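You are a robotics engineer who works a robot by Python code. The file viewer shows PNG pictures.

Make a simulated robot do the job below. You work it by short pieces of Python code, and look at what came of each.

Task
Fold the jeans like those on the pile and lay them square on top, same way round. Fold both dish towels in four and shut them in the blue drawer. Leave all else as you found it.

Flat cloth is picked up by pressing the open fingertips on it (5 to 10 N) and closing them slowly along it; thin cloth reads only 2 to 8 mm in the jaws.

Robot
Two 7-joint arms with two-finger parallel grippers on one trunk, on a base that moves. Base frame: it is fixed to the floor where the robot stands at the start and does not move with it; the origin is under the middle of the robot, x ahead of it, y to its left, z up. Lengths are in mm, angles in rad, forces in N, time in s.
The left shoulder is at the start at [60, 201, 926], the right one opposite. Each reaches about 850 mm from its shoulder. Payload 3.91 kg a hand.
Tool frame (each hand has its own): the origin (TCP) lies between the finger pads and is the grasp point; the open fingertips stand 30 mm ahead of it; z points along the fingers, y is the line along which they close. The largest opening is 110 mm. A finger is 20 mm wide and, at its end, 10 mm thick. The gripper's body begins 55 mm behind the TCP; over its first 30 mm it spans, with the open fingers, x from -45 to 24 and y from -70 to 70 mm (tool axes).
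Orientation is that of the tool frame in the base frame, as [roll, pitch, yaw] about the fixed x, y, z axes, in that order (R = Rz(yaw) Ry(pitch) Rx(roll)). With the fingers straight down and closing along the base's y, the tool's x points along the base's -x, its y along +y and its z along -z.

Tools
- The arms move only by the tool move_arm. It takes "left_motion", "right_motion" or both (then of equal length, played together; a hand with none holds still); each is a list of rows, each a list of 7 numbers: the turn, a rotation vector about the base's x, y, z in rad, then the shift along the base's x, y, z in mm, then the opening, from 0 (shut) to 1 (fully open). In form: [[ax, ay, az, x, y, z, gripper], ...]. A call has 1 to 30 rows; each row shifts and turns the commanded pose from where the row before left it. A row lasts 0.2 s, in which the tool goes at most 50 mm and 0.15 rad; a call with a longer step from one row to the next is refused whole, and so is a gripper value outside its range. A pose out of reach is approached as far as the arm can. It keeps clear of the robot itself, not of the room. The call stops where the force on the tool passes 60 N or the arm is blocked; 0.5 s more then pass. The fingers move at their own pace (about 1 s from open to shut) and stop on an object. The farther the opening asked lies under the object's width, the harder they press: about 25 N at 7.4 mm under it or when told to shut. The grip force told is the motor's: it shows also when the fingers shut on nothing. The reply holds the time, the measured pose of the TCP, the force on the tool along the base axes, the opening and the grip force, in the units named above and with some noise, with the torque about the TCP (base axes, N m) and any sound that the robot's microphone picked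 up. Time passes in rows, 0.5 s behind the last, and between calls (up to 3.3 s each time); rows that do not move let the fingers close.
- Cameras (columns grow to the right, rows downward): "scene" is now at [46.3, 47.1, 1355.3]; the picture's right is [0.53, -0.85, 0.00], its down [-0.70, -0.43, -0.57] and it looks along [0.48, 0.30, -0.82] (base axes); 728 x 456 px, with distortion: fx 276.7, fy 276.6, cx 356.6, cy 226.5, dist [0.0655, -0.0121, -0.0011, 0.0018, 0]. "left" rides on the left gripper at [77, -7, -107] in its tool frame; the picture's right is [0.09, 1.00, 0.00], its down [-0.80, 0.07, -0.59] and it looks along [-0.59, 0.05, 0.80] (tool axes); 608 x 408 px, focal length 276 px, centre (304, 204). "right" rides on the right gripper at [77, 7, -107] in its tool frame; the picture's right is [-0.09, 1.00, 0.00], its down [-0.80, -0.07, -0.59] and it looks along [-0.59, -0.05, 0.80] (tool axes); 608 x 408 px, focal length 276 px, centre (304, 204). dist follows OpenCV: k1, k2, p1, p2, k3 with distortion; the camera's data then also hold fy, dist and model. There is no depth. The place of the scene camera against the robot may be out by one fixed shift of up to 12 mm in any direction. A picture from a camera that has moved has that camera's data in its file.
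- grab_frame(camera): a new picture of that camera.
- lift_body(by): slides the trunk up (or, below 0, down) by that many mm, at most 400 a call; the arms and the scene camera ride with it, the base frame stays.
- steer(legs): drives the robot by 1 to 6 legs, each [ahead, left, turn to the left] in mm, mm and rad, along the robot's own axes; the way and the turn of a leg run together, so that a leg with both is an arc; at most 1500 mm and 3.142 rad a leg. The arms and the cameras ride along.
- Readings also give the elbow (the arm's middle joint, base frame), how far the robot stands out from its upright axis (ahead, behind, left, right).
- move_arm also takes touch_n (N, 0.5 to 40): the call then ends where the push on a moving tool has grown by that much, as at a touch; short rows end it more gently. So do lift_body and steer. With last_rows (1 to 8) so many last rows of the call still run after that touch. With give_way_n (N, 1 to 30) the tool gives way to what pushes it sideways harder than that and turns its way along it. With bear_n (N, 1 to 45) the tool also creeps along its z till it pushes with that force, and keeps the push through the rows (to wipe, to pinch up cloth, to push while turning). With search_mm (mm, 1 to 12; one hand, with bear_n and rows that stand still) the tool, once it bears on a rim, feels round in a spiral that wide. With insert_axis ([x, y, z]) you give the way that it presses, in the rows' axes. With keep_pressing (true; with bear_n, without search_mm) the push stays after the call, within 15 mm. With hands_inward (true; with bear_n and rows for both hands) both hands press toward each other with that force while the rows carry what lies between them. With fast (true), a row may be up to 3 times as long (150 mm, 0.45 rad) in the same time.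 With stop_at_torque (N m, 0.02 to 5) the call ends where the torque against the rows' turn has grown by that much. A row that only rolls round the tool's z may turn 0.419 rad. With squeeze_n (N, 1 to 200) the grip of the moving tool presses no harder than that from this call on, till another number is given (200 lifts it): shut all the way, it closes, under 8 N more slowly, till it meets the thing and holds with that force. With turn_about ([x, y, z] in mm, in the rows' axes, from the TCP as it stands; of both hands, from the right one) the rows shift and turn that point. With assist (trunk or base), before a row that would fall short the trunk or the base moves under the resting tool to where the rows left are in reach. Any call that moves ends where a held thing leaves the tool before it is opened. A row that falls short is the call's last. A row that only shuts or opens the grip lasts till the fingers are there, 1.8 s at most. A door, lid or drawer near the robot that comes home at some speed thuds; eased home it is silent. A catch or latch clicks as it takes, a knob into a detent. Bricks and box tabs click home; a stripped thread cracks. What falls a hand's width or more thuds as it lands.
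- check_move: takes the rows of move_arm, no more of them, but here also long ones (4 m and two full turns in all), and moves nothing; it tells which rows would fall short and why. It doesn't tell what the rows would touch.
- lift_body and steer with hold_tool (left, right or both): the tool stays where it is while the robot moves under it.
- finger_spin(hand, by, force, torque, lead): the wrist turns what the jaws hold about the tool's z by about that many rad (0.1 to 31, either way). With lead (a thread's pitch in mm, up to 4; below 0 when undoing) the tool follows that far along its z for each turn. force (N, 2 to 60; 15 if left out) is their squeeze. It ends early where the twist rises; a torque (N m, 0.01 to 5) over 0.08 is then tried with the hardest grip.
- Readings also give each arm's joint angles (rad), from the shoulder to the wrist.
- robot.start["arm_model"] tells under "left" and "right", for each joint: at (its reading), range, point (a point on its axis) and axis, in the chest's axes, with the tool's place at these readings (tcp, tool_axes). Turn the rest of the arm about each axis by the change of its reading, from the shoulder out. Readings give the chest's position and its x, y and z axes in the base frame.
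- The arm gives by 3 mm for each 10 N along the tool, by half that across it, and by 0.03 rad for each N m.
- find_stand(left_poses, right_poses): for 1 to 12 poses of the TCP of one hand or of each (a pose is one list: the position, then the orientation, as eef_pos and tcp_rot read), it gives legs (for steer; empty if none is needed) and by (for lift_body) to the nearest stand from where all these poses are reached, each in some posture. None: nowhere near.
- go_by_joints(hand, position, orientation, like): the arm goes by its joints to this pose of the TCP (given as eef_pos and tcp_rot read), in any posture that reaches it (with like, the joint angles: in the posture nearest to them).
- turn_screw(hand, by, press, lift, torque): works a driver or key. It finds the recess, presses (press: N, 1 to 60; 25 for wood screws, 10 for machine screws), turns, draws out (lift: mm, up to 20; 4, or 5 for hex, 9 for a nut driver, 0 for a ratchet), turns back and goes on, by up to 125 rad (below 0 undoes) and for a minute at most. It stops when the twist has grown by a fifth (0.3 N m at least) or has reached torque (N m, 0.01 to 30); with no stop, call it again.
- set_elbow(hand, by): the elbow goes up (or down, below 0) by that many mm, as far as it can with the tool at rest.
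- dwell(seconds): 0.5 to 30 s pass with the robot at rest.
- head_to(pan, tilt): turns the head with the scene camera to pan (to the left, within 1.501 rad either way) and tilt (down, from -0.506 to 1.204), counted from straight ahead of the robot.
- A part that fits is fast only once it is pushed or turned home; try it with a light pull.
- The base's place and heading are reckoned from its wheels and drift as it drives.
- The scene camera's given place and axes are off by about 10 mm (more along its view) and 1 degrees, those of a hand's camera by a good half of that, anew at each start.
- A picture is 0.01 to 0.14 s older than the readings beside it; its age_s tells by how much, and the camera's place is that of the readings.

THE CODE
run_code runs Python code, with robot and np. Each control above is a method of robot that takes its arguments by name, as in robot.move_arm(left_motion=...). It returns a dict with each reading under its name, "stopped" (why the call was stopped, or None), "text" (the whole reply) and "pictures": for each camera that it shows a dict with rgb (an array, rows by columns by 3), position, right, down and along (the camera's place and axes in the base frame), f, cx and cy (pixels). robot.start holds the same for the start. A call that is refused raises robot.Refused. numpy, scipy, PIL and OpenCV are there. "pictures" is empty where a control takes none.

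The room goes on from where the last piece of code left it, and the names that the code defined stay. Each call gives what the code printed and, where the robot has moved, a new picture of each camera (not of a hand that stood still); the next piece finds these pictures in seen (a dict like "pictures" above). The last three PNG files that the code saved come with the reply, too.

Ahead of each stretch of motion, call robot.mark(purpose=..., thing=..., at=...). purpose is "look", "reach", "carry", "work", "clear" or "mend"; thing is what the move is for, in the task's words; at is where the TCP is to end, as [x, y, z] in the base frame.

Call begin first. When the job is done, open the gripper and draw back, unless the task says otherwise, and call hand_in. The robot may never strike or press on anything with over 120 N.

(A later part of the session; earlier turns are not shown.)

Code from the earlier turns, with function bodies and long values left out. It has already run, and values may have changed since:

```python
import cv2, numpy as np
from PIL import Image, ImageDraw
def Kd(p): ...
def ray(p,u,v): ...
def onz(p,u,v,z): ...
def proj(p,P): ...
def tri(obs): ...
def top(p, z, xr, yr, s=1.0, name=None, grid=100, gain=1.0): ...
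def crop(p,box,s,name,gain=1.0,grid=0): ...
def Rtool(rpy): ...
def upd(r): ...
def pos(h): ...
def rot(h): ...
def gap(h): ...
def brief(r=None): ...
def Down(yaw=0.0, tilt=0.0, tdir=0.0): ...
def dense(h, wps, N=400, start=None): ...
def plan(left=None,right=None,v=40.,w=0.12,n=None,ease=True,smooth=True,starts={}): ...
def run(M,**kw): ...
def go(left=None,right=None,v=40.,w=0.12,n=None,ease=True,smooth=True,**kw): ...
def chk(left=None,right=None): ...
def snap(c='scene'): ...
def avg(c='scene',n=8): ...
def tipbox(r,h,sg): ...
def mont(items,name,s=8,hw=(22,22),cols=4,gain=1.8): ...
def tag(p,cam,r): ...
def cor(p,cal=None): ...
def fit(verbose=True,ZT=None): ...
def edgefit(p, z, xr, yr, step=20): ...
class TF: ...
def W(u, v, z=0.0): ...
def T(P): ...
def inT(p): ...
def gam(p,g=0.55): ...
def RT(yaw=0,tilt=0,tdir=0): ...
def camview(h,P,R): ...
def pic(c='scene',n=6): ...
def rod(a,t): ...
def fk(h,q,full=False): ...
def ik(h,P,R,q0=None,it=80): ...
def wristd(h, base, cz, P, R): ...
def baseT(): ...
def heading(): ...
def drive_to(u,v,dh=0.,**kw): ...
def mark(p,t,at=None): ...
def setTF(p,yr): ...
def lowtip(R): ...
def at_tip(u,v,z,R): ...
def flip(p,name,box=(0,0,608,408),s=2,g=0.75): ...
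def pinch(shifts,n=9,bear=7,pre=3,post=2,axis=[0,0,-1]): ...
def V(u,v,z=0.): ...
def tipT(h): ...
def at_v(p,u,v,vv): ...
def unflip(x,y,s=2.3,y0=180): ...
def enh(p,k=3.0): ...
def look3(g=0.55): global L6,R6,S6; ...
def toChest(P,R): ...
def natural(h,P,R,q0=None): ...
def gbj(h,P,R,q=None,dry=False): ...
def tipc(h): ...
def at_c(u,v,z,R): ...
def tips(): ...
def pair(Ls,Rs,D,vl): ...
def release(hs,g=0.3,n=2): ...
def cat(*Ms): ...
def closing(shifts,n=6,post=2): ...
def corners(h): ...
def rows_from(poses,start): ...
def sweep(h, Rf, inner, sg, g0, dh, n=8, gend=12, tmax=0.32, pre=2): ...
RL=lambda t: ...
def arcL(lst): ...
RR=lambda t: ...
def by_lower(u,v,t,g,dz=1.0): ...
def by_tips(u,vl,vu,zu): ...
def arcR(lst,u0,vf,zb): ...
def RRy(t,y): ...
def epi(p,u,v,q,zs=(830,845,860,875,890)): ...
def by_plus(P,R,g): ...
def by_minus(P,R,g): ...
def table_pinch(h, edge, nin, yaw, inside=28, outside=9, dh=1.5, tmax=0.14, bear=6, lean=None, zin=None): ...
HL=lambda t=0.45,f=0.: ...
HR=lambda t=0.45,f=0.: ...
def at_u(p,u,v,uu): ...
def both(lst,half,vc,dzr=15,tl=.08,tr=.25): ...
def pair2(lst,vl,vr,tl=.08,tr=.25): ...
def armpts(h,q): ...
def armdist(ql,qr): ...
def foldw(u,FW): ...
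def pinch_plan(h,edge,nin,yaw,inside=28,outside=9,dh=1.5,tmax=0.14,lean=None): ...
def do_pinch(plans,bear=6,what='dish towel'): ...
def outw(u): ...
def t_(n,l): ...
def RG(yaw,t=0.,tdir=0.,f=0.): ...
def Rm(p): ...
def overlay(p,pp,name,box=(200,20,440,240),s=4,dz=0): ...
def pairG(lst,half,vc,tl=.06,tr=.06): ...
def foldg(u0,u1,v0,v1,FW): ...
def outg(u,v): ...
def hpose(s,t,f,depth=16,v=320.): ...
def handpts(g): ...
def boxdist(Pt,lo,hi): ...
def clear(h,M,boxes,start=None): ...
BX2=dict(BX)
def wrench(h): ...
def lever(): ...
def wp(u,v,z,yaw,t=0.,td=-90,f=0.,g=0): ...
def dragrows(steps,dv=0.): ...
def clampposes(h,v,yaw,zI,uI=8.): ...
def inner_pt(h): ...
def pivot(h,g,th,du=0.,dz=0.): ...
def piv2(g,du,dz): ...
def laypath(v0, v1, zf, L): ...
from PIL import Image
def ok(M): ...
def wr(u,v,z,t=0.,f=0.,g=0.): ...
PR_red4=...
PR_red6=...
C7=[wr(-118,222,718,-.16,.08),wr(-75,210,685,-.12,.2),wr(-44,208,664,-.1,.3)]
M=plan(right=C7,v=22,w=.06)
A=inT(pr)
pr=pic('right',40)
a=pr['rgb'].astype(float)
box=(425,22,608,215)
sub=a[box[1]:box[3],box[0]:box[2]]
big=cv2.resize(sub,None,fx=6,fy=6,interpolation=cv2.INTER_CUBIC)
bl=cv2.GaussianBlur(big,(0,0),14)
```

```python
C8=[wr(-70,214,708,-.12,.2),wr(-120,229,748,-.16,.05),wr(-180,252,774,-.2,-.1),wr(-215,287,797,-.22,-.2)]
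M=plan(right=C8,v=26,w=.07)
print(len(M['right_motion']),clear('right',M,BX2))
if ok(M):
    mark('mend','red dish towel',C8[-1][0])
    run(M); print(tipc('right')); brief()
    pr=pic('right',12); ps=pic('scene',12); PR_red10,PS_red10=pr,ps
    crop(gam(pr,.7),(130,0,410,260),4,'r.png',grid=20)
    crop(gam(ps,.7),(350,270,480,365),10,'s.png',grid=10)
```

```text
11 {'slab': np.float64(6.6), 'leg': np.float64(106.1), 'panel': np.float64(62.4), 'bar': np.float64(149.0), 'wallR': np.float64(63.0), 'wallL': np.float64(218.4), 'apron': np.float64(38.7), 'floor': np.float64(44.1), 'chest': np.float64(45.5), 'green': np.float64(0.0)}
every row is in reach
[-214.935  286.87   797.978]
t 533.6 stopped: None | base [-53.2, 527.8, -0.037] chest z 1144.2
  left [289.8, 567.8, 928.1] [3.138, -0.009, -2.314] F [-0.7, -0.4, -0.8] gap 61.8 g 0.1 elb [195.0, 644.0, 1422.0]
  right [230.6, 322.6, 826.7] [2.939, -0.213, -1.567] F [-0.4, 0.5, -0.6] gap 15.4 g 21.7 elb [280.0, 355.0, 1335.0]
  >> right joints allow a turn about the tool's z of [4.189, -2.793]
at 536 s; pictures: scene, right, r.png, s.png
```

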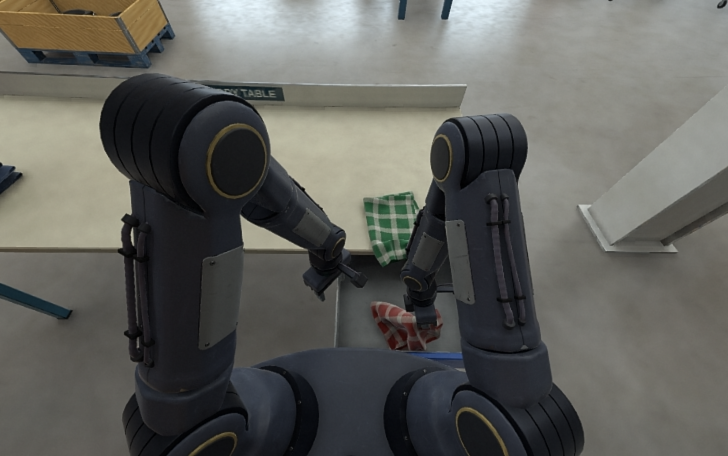

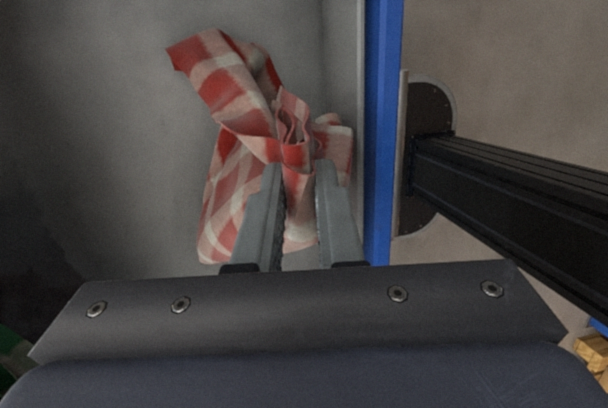

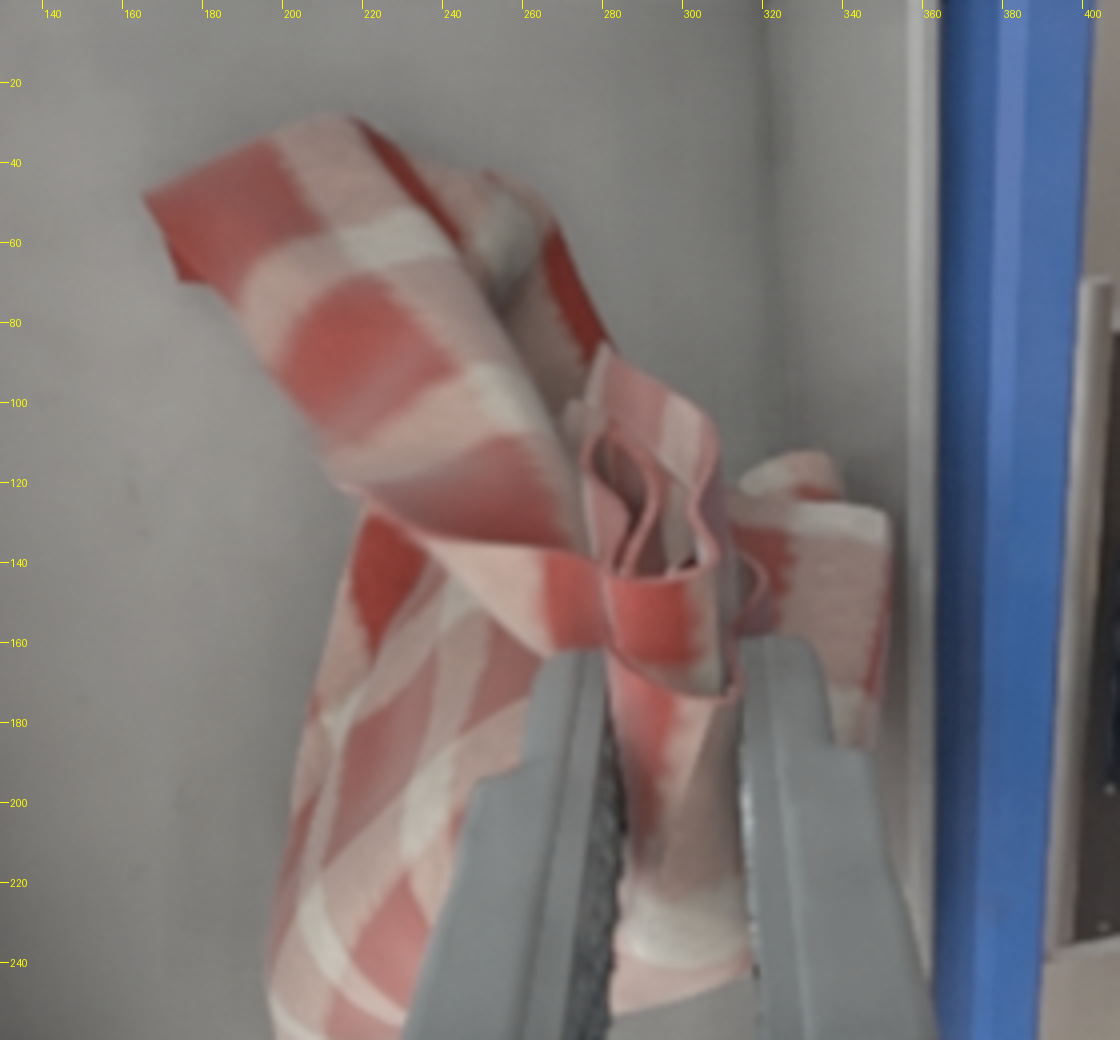

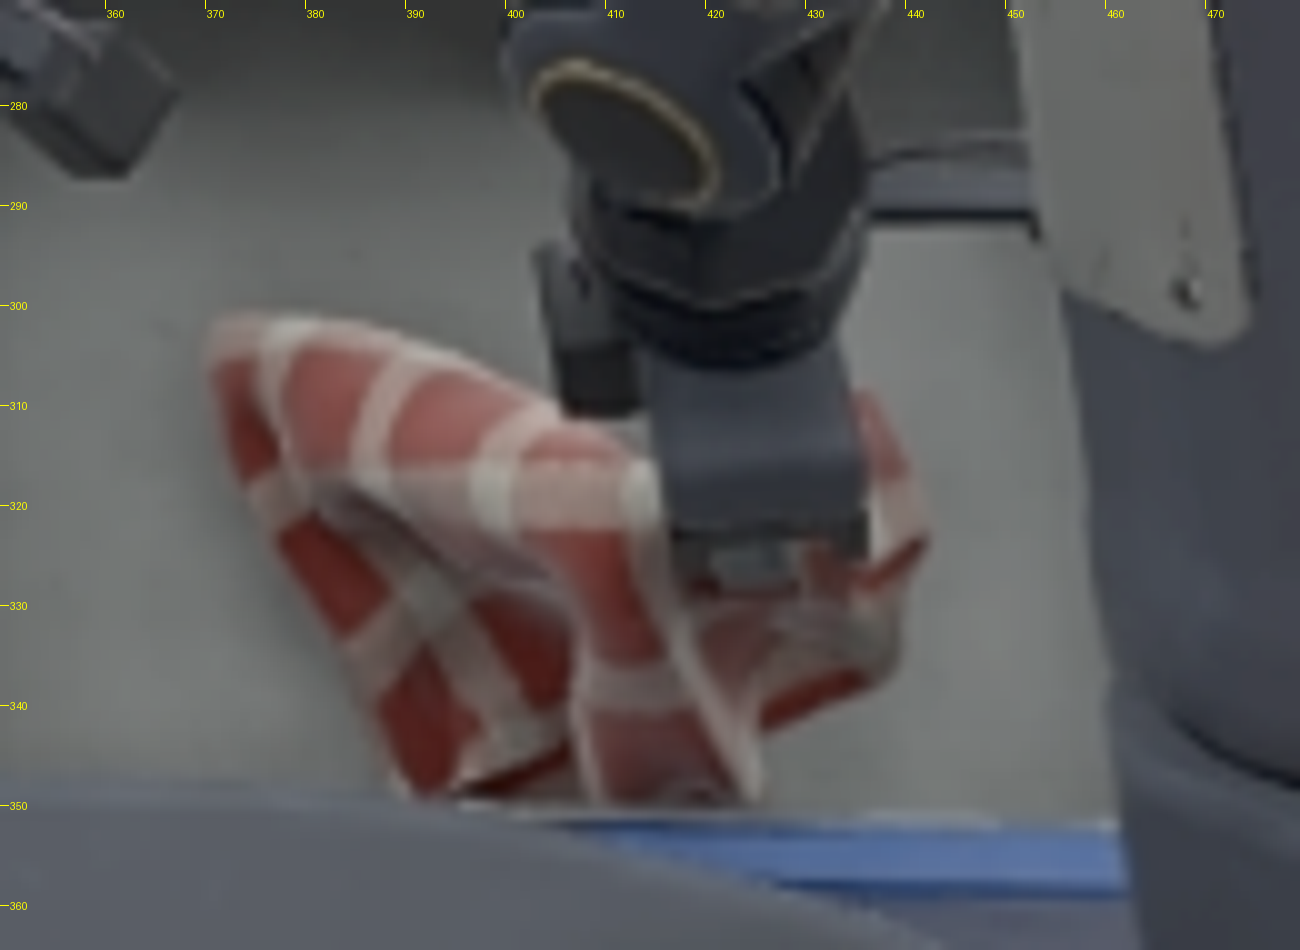

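```python
C9=[wr(-165,248,758,-.2,-.05),wr(-118,224,718,-.16,.08),wr(-75,213,683,-.1,.2),wr(-48,212,652,-.06,.28)]
M=plan(right=C9,v=26,w=.07)
print(len(M['right_motion']),clear('right',M,BX2))
if ok(M):
    mark('mend','red dish towel',C9[-1][0])
    run(M); print(tipc('right')); brief()
    pr=pic('right',12); ps=pic('scene',12); PR_red11,PS_red11=pr,ps
    Image.fromarray(gam(pr,.7)['rgb'].astype('uint8')).resize((1216,816),Image.LANCZOS).save('r.png')
    top(inT(gam(ps,.7)),634,(-290,30),(120,520),3,'s.png',50)
    top(inT(gam(pr,.7)),632,(-220,20),(110,330),4.5,'l.png',20)
```

```text
11 {'slab': np.float64(12.3), 'leg': np.float64(102.1), 'panel': np.float64(66.7), 'bar': np.float64(150.9), 'wallR': np.float64(35.2), 'wallL': np.float64(222.1), 'apron': np.float64(38.5), 'floor': np.float64(20.7), 'chest': np.float64(52.1), 'green': np.float64(0.0)}
every row is in reach
[-48.246 211.864 650.599]
t 540.6 stopped: None | base [-53.2, 527.8, -0.037] chest z 1142.2
  left [289.8, 567.5, 927.9] [3.138, -0.007, -2.314] F [-1.0, -0.5, -0.9] gap 61.8 g 0.1 elb [193.0, 644.0, 1421.0]
  right [379.6, 236.1, 679.4] [-2.864, -0.059, -1.639] F [-0.6, 0.7, 0.5] gap 15.2 g 21.6 elb [333.0, 391.0, 1156.0]
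  >> right joints allow a turn about the tool's z of [6.283, -0.698]
at 541 s; pictures: scene, right, r.png, s.png, l.png
```

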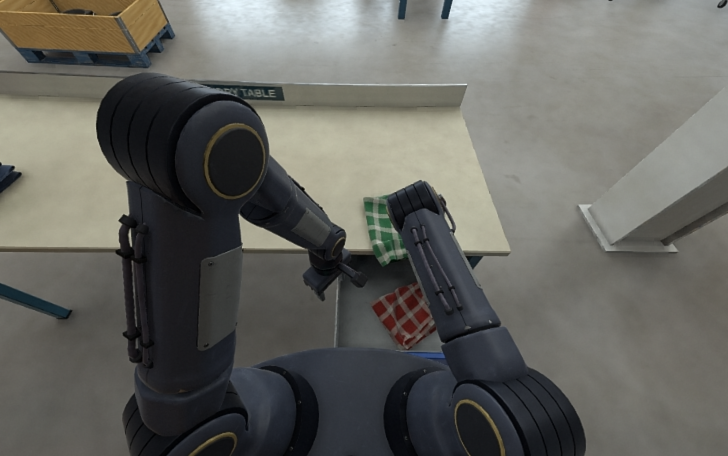

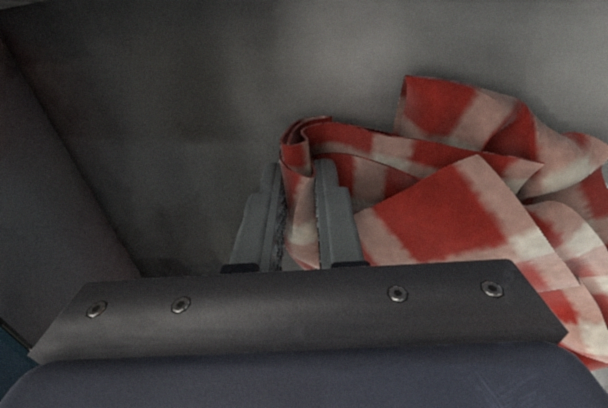

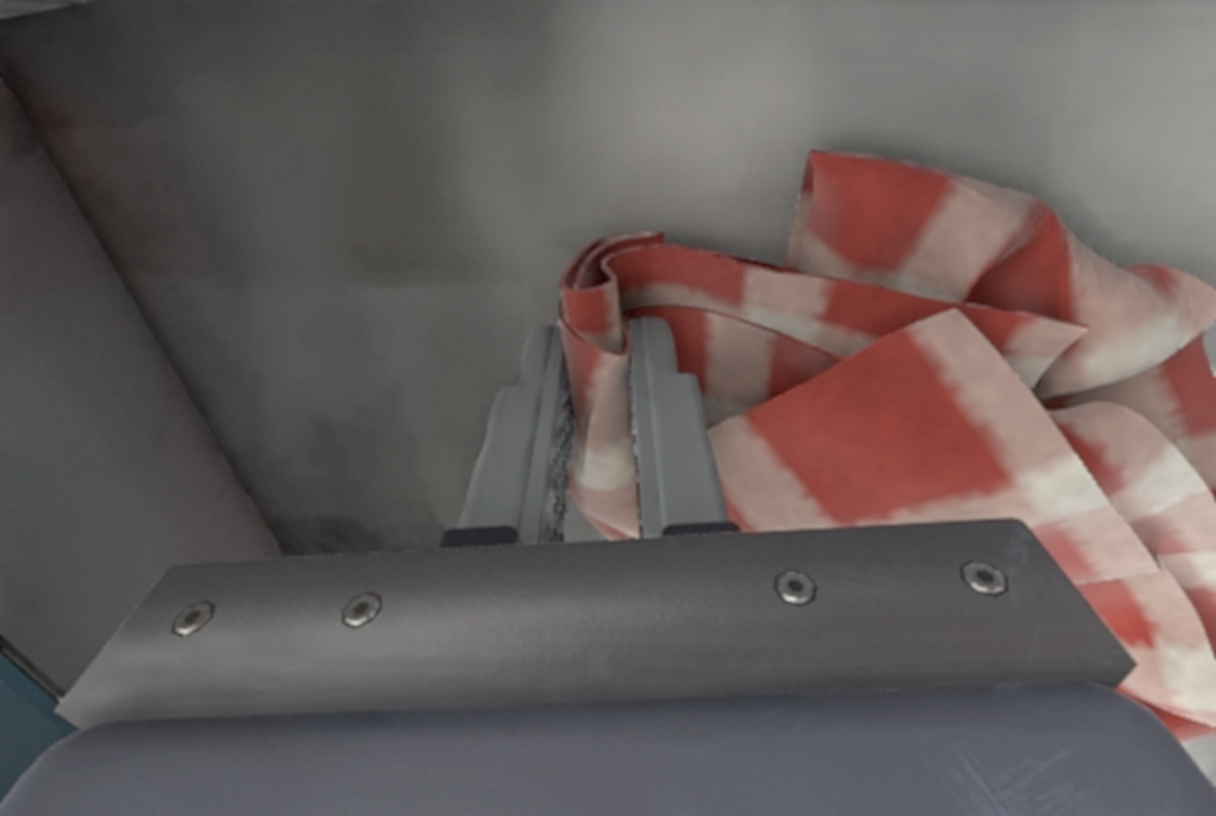

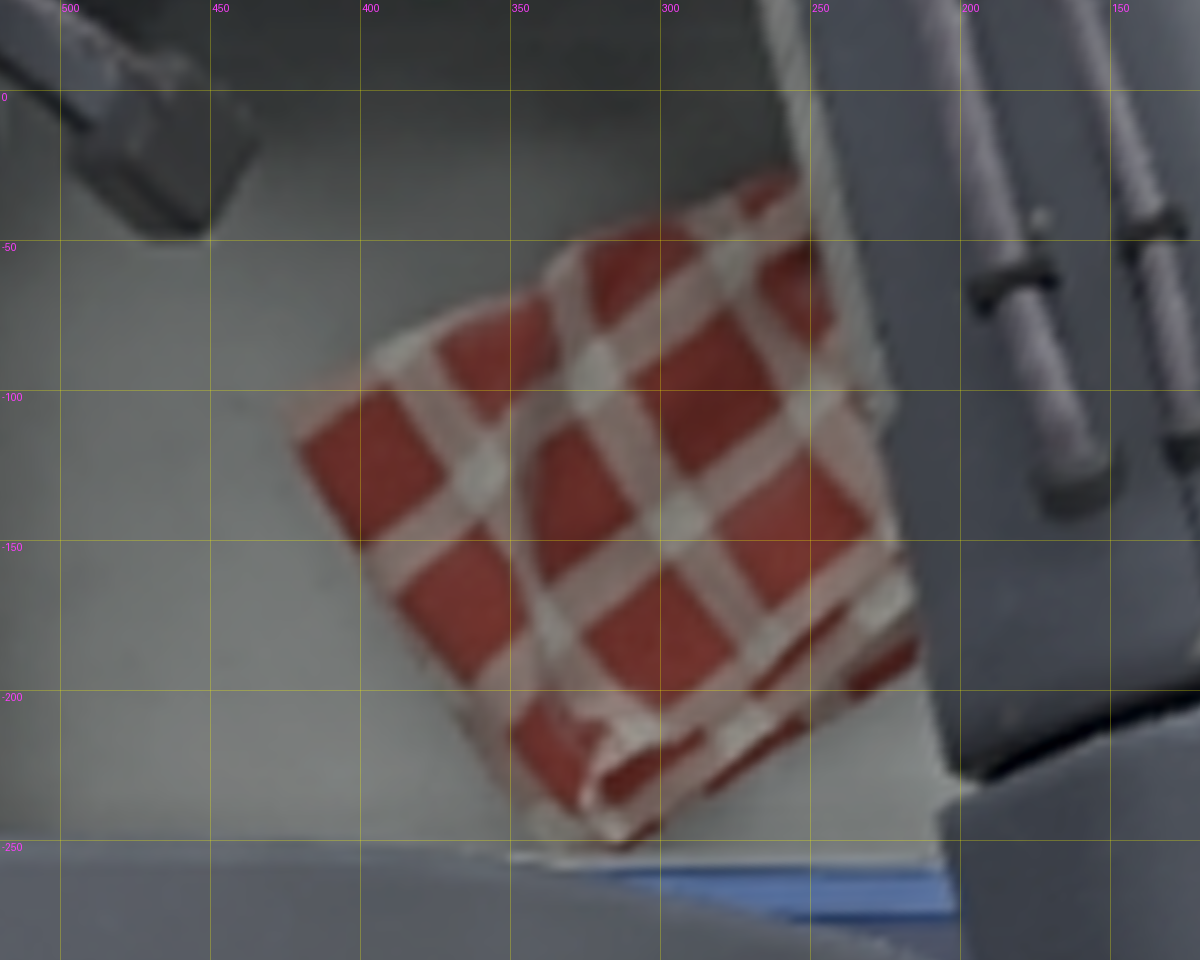

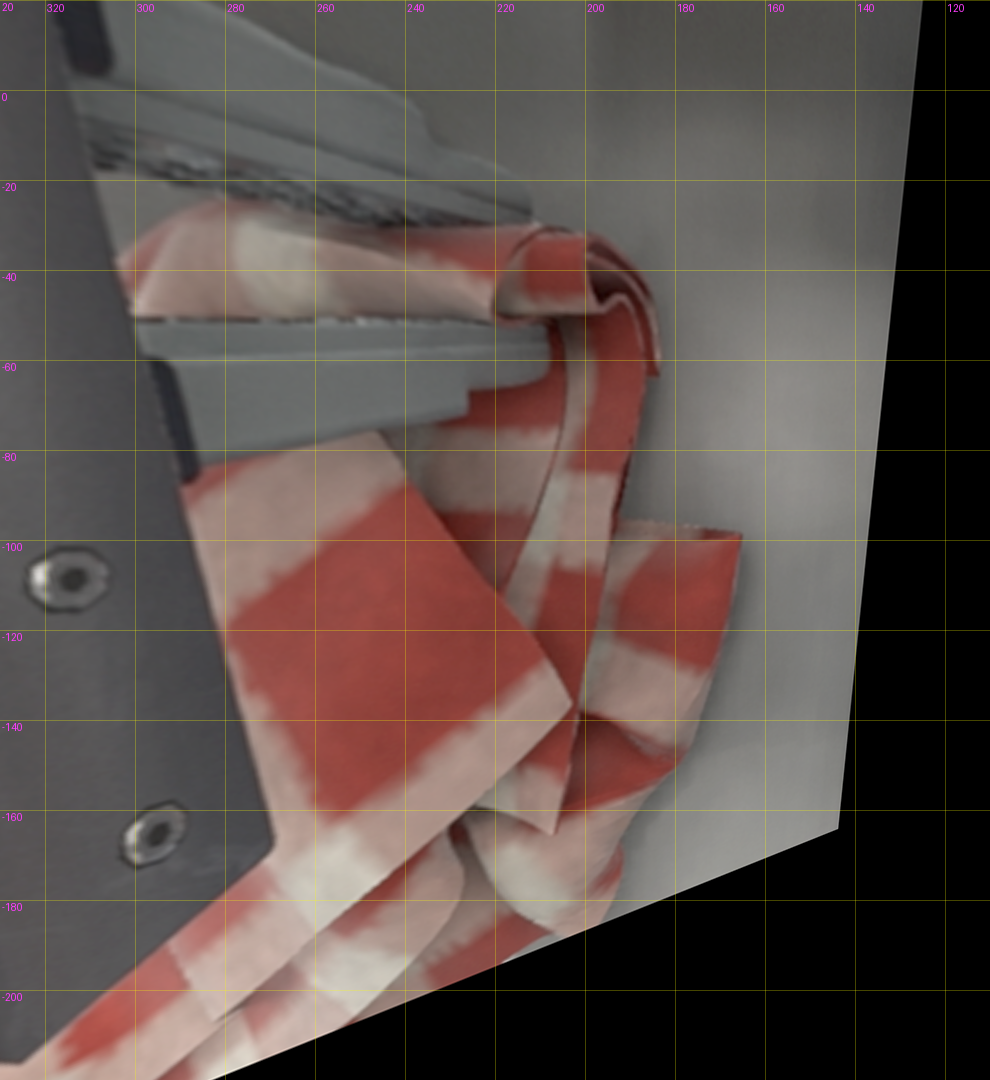

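```python
def wl(u,v,z,yaw,t=0.,g=0.):   # left hand; the lean tips the fingers away from the camera side
    return wp(u,v,z,yaw,t,yaw,0,g)
GL=.6
D1=[wl(-150,480,840,15,0,GL),wl(-160,405,750,-35,.08,GL),wl(-175,358,675,-57,.15,GL),wl(-175,356,644,-57,.15,GL)]
M1=plan(left=D1,v=44,w=.14)
print(len(M1['left_motion']),clear('left',M1,BX2))
D2l=[wl(-112,458,644,-90,.08,GL)]
D2r=[wr(-47,262,672,-.06,.28)]
M2=plan(left=D2l,right=D2r,n=12,starts={'left':D1[-1]})
print(clear('left',M2,BX2,D1[-1][:2])); print(clear('right',M2,BX2))
def handgap(Pl,Rl,gl,Pr,Rr,gr):
    a=Pl+Rl.apply(handpts(gl*110)); b=Pr+Rr.apply(handpts(gr*110))
    return np.linalg.norm(a[:,None]-b[None],axis=2).min()
print('hands',handgap(*D1[-1],pos('right'),rot('right'),.14),handgap(*D2l[-1],*D2r[-1]))
M1b=dict(M1); M1b['right_motion']=[[0,0,0,0,0,0,0.]]*len(M1['left_motion'])
ok(cat(M1b,M2))
I=top(inT(gam(ps,.7)),636,(-290,30),(120,520),3,None,50); dr=ImageDraw.Draw(I)
P,R,g=D1[-1]
for sg in (1,-1):
    c=[T(P+R.apply([x,sg*y,30])) for x,y in ((-10,33),(10,33),(10,43),(-10,43),(-10,33))]
    dr.line([((520-q[1])*3,(30-q[0])*3) for q in c],fill=(0,255,255),width=2)
I.save('s.png')
```

```text
17 {'slab': np.float64(89.9), 'leg': np.float64(301.8), 'panel': np.float64(16.1), 'bar': np.float64(82.5), 'wallR': np.float64(168.3), 'wallL': np.float64(62.0), 'apron': np.float64(129.8), 'floor': np.float64(14.5), 'chest': np.float64(42.0), 'green': np.float64(35.4)}
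{'slab': np.float64(46.9), 'leg': np.float64(303.1), 'panel': np.float64(20.0), 'bar': np.float64(85.1), 'wallR': np.float64(173.4), 'wallL': np.float64(19.6), 'apron': np.float64(77.0), 'floor': np.float64(14.5), 'chest': np.float64(98.3), 'green': np.float64(0.8)}
{'slab': np.float64(5.8), 'leg': np.float64(103.3), 'panel': np.float64(127.9), 'bar': np.float64(189.1), 'wallR': np.float64(35.1), 'wallL': np.float64(201.7), 'apron': np.float64(37.4), 'floor': np.float64(20.3), 'chest': np.float64(171.4), 'green': np.float64(0.0)}
hands 33.48473197051857 74.84898411661815
every row is in reach
at 541 s; pictures: scene, s.png
```

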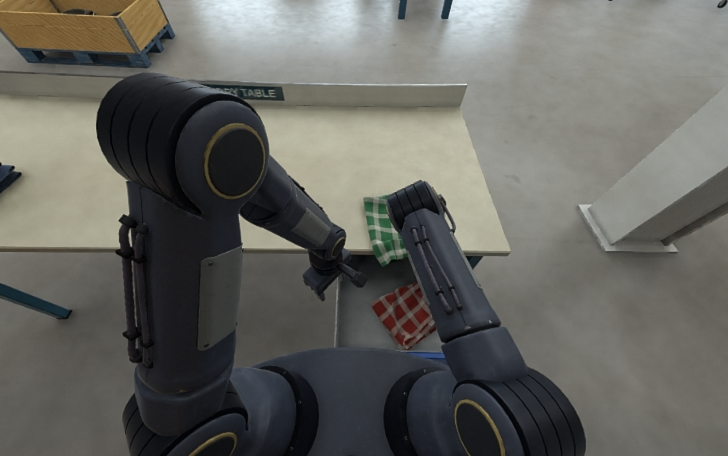

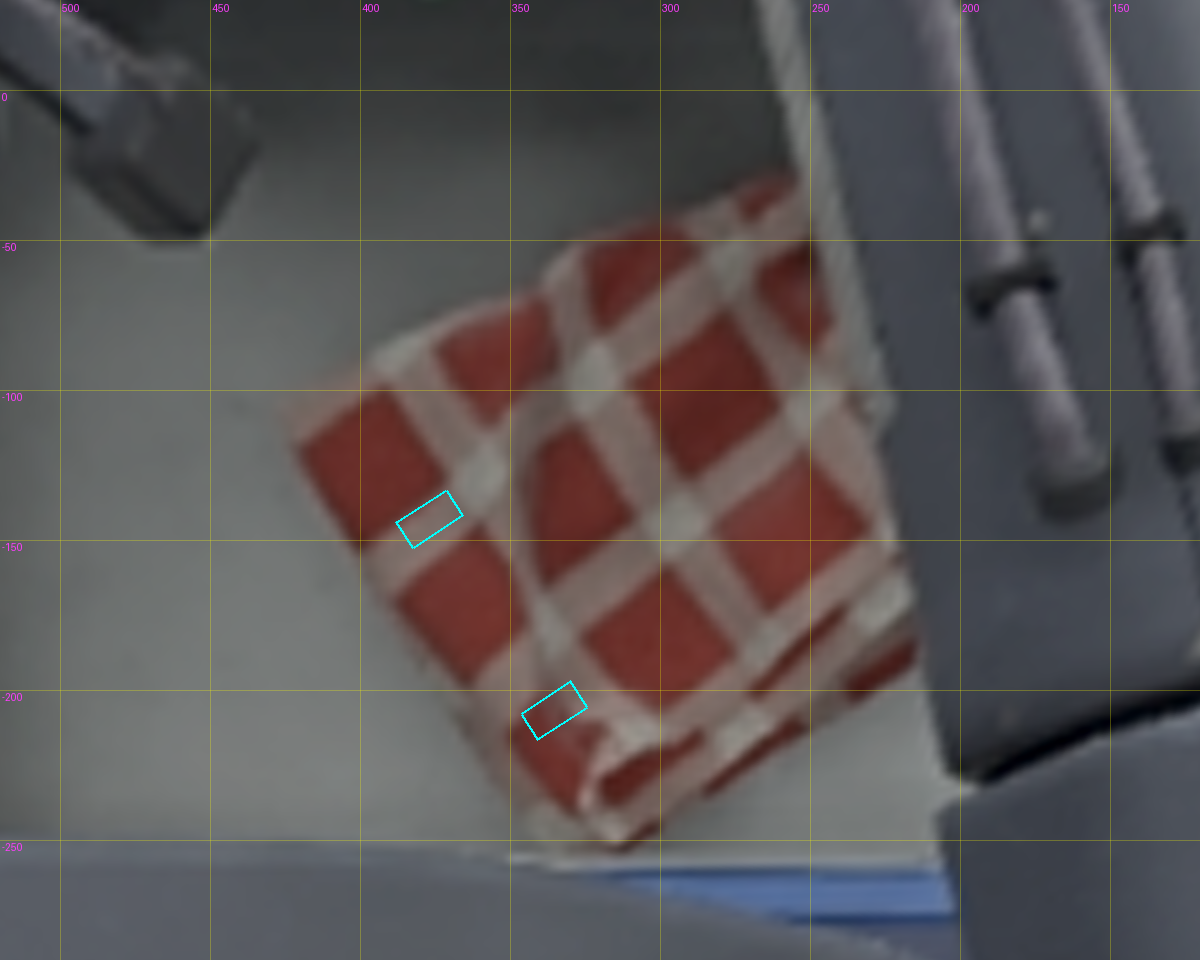

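```python
D1=[wl(-150,480,840,15,0,GL),wl(-160,405,750,-35,.08,GL),wl(-176,360,675,-57,.12,GL),wl(-176,359,640,-57,.12,GL)]
M1=plan(left=D1,v=44,w=.14)
if ok(M1):
    mark('mend','red dish towel',D1[-1][0])
    run(M1); print(tipc('left'))
    run({'left_motion':[[0,0,0,0,0,-2,GL],[0,0,0,0,0,-1,GL]]+[[0,0,0,0,0,0,GL]]*3},bear_n=4,insert_axis=[0,0,-1],keep_pressing=True); print(tipc('left')); brief()
    pl=pic('left',6)
    Image.fromarray(gam(pl,.7)['rgb'].astype('uint8')).resize((1216,816),Image.LANCZOS).save('l.png')
```

```text
every row is in reach
[-176.261  358.309  639.823]
[-176.058  358.32   635.323]
t 546.5 stopped: None | base [-53.2, 527.8, -0.037] chest z 1143.9
  left [264.8, 389.1, 665.1] [-3.142, 0.122, 2.108] F [-0.7, -0.8, 1.4] gap 64.6 g 0.1 elb [263.0, 492.0, 1171.0]
  right [379.6, 236.2, 679.6] [-2.866, -0.059, -1.639] F [-0.3, 0.5, 0.1] gap 15.2 g 21.6 elb [333.0, 391.0, 1157.0]
  >> left_mean force [-0.91, -0.42, 4.66]
  >> left_still pressing with 4
  >> right_mean force [-0.38, 0.55, 0.11]
  >> left joints allow a turn about the tool's z of [4.014, 0.0]
at 546 s; pictures: scene, left, l.png
```

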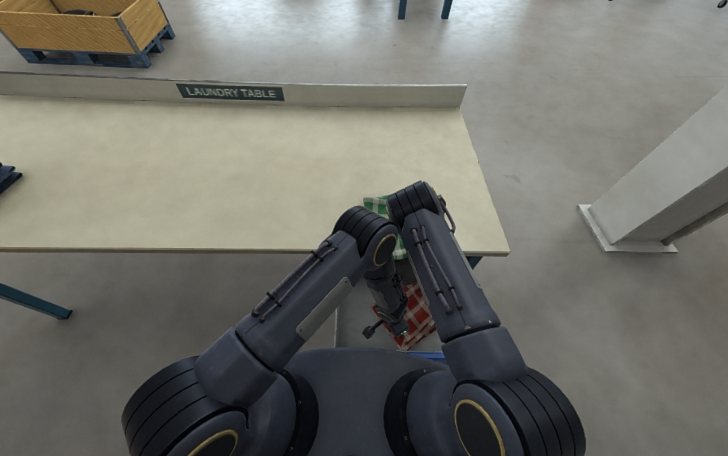

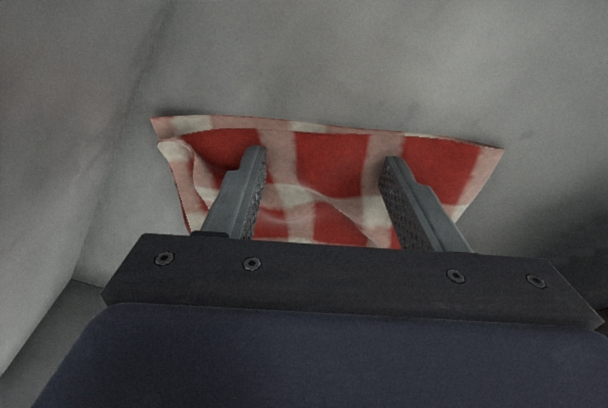

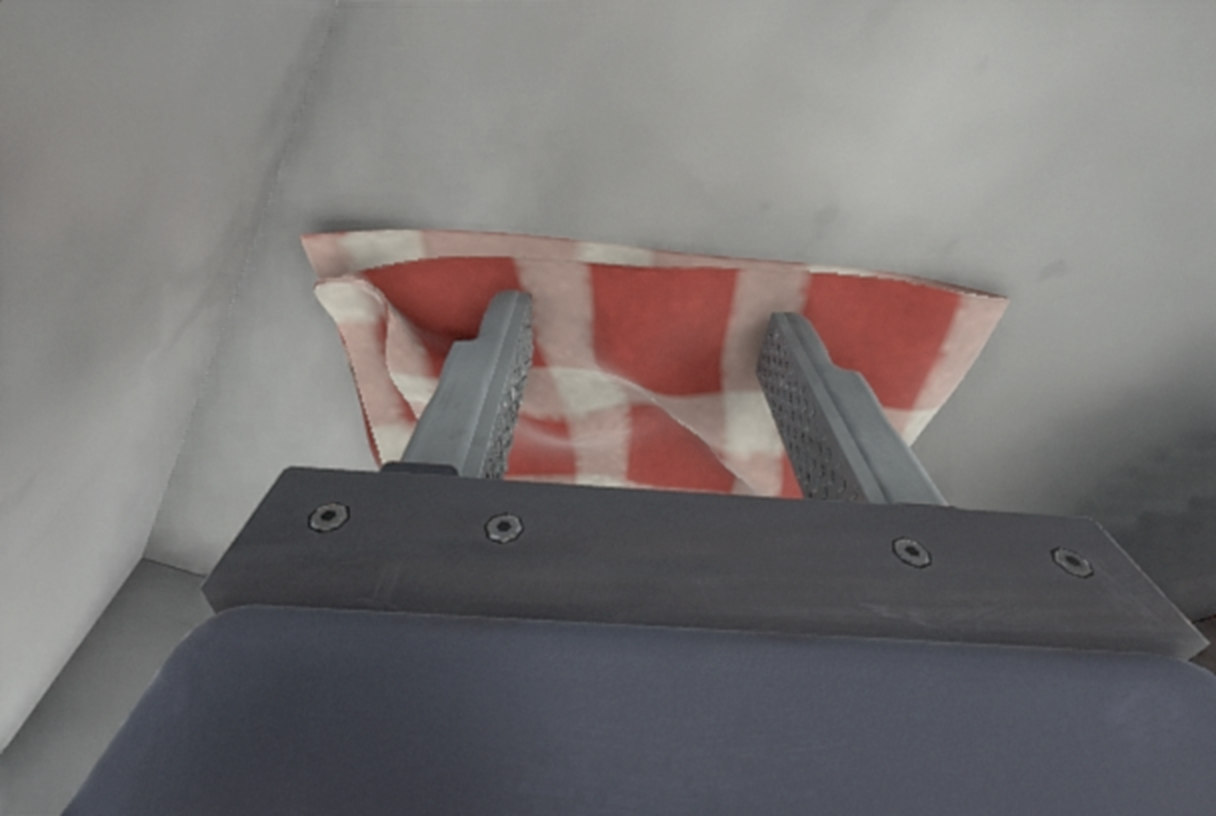

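```python
z0=tipc('left')[2]
D2l=[wl(-112,458,z0-.9,-90,.08,GL)]
D2r=[wr(-47,260,672,-.06,.28)]
M2=plan(left=D2l,right=D2r,n=13)
if ok(M2):
    mark('mend','red dish towel',D2l[-1][0])
    run(M2); print(tipc('left'),tipc('right')); brief()
    pl=pic('left',6); pr=pic('right',10); ps=pic('scene',10)
    Image.fromarray(gam(pl,.7)['rgb'].astype('uint8')).resize((1216,816),Image.LANCZOS).save('l.png')
    Image.fromarray(gam(pr,.7)['rgb'].astype('uint8')).resize((1216,816),Image.LANCZOS).save('r.png')
    top(inT(gam(ps,.7)),634,(-290,30),(120,520),3,'s.png',50)
```

```text
every row is in reach
[-112.294  457.109  634.801] [-46.727 260.248 672.157]
t 549.9 stopped: None | base [-53.2, 527.8, -0.037] chest z 1145.0
  left [335.1, 484.2, 664.7] [-3.138, 0.082, 1.524] F [-1.4, -2.0, 4.6] gap 64.6 g 0.0 elb [345.0, 635.0, 1152.0]
  right [383.1, 284.3, 700.9] [-2.857, -0.059, -1.63] F [-0.6, 0.6, -0.2] gap 15.2 g 21.8 elb [321.0, 430.0, 1182.0]
  >> left joints allow a turn about the tool's z of [2.967, -2.967]
  >> right joints allow a turn about the tool's z of [6.283, -3.142]
at 550 s; pictures: scene, right, left, l.png, r.png, s.png
```

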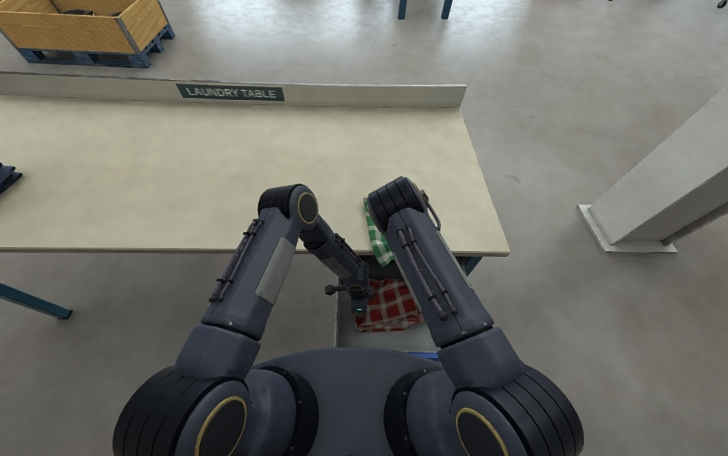

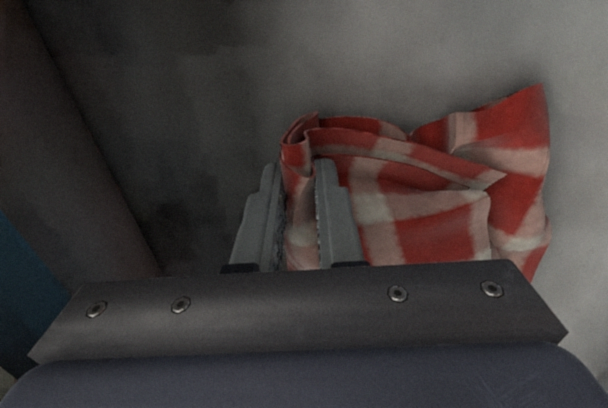

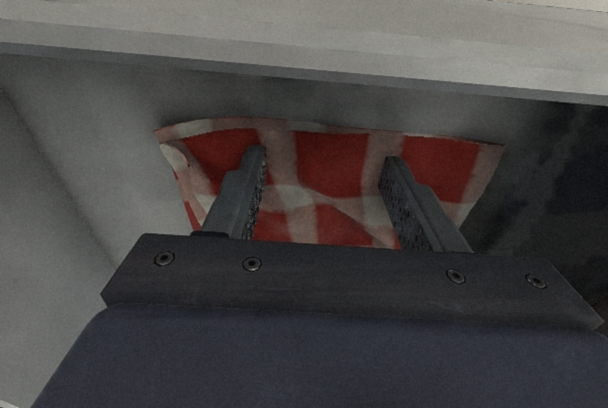

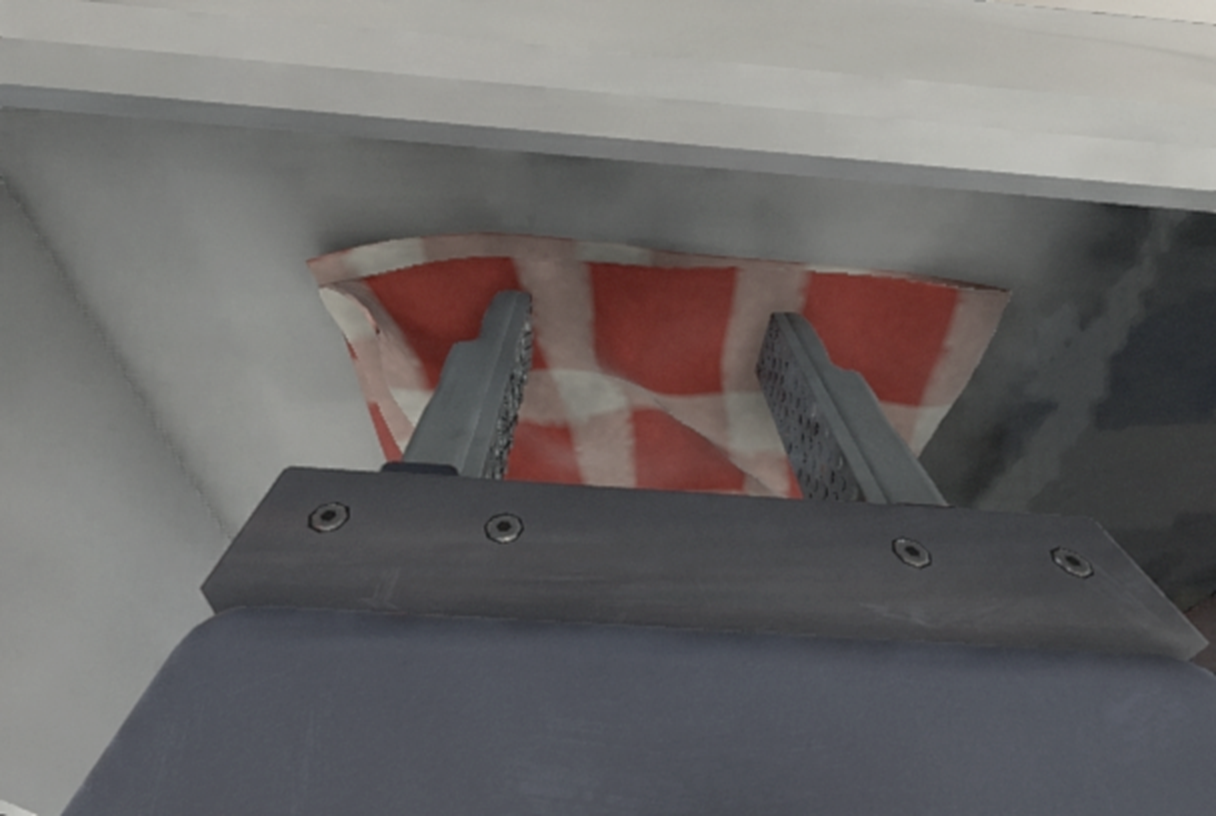

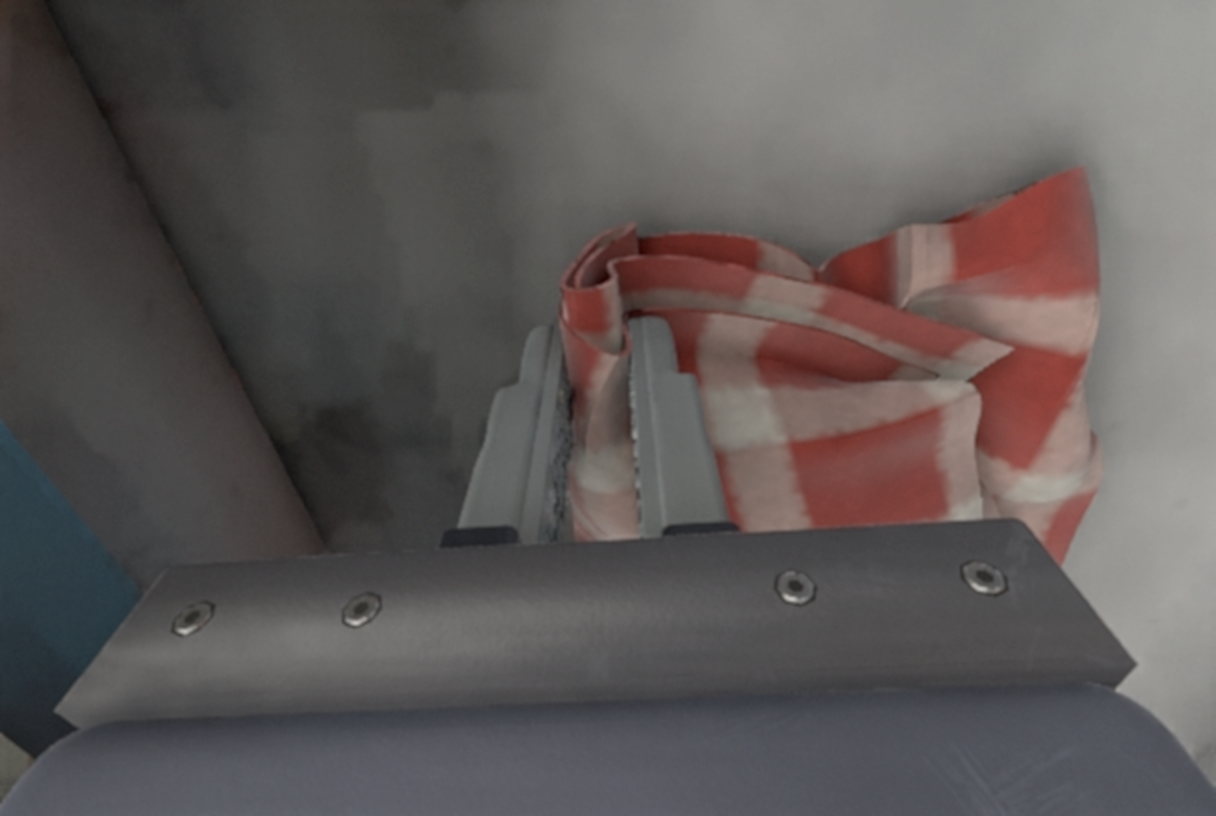

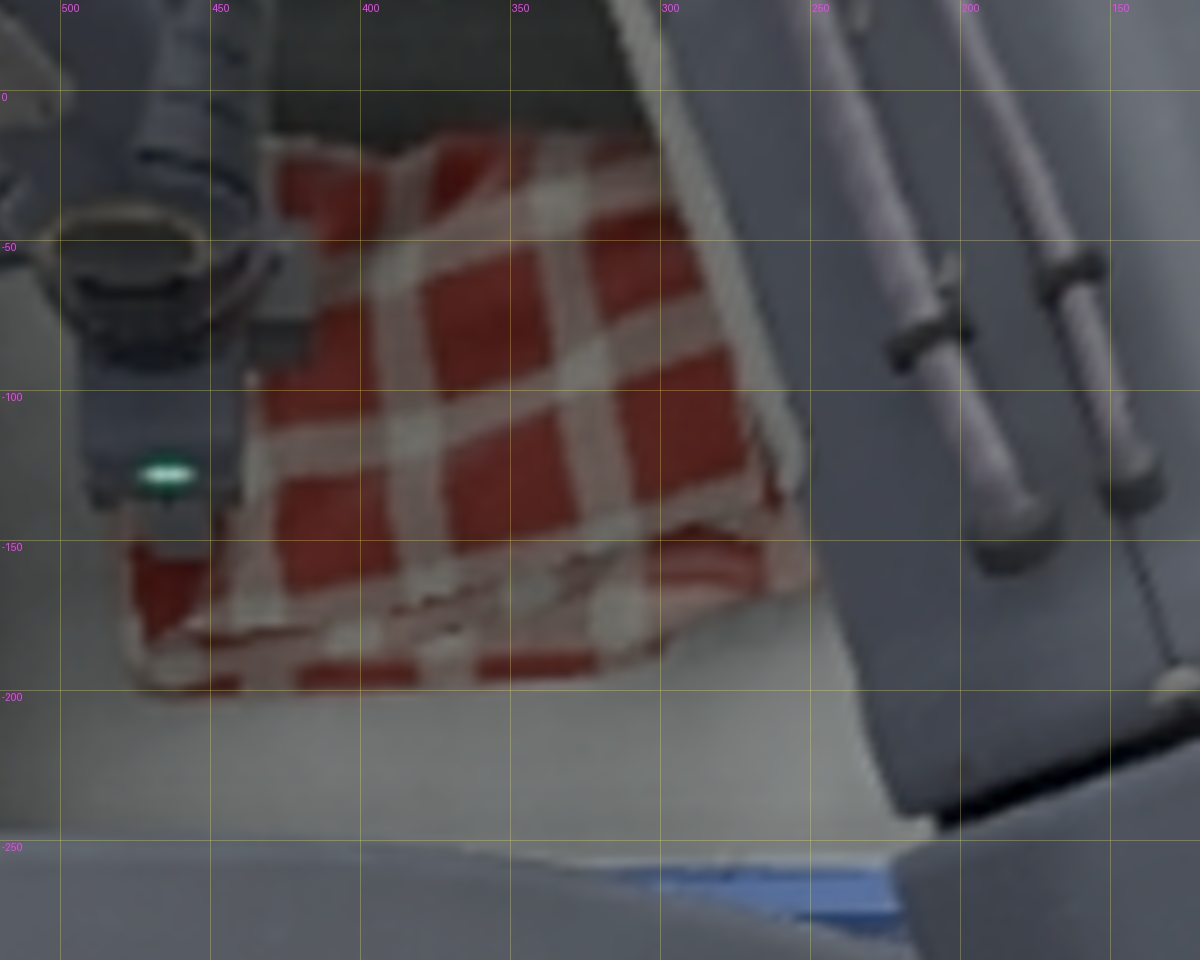

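```python
pr=pic('right',24); PR_red12=pr
A=inT(pr); print(A['position'])
crop(gam(pr,.65),(260,60,580,290),3.6,'r.png',grid=20)
top(inT(gam(pr,.65)),632,(-230,10),(180,380),4.8,'s.png',20)
for nm,xy in (('foldend',(542,83)),('f2',(549,150)),('side',(550,225)),('ruck',(452,113)),('valley',(410,134)),('S',(317,113)),('L2 corner',(506,174))):
    print(nm,[onz(A,*xy,z).round(0).tolist() for z in (630,645,660)])
```

```text
[-92.286 190.723 798.987]
foldend [[-160.0, 223.0, 630.0], [-154.0, 220.0, 645.0], [-148.0, 217.0, 660.0]]
f2 [[-174.0, 256.0, 630.0], [-167.0, 251.0, 645.0], [-160.0, 245.0, 660.0]]
side [[-191.0, 304.0, 630.0], [-182.0, 294.0, 645.0], [-173.0, 284.0, 660.0]]
ruck [[-124.0, 237.0, 630.0], [-121.0, 233.0, 645.0], [-118.0, 229.0, 660.0]]
valley [[-103.0, 249.0, 630.0], [-102.0, 244.0, 645.0], [-101.0, 239.0, 660.0]]
S [[-47.0, 237.0, 630.0], [-51.0, 233.0, 645.0], [-55.0, 229.0, 660.0]]
L2 corner [[-159.0, 272.0, 630.0], [-153.0, 265.0, 645.0], [-147.0, 257.0, 660.0]]
at 550 s; pictures: r.png, s.png
```

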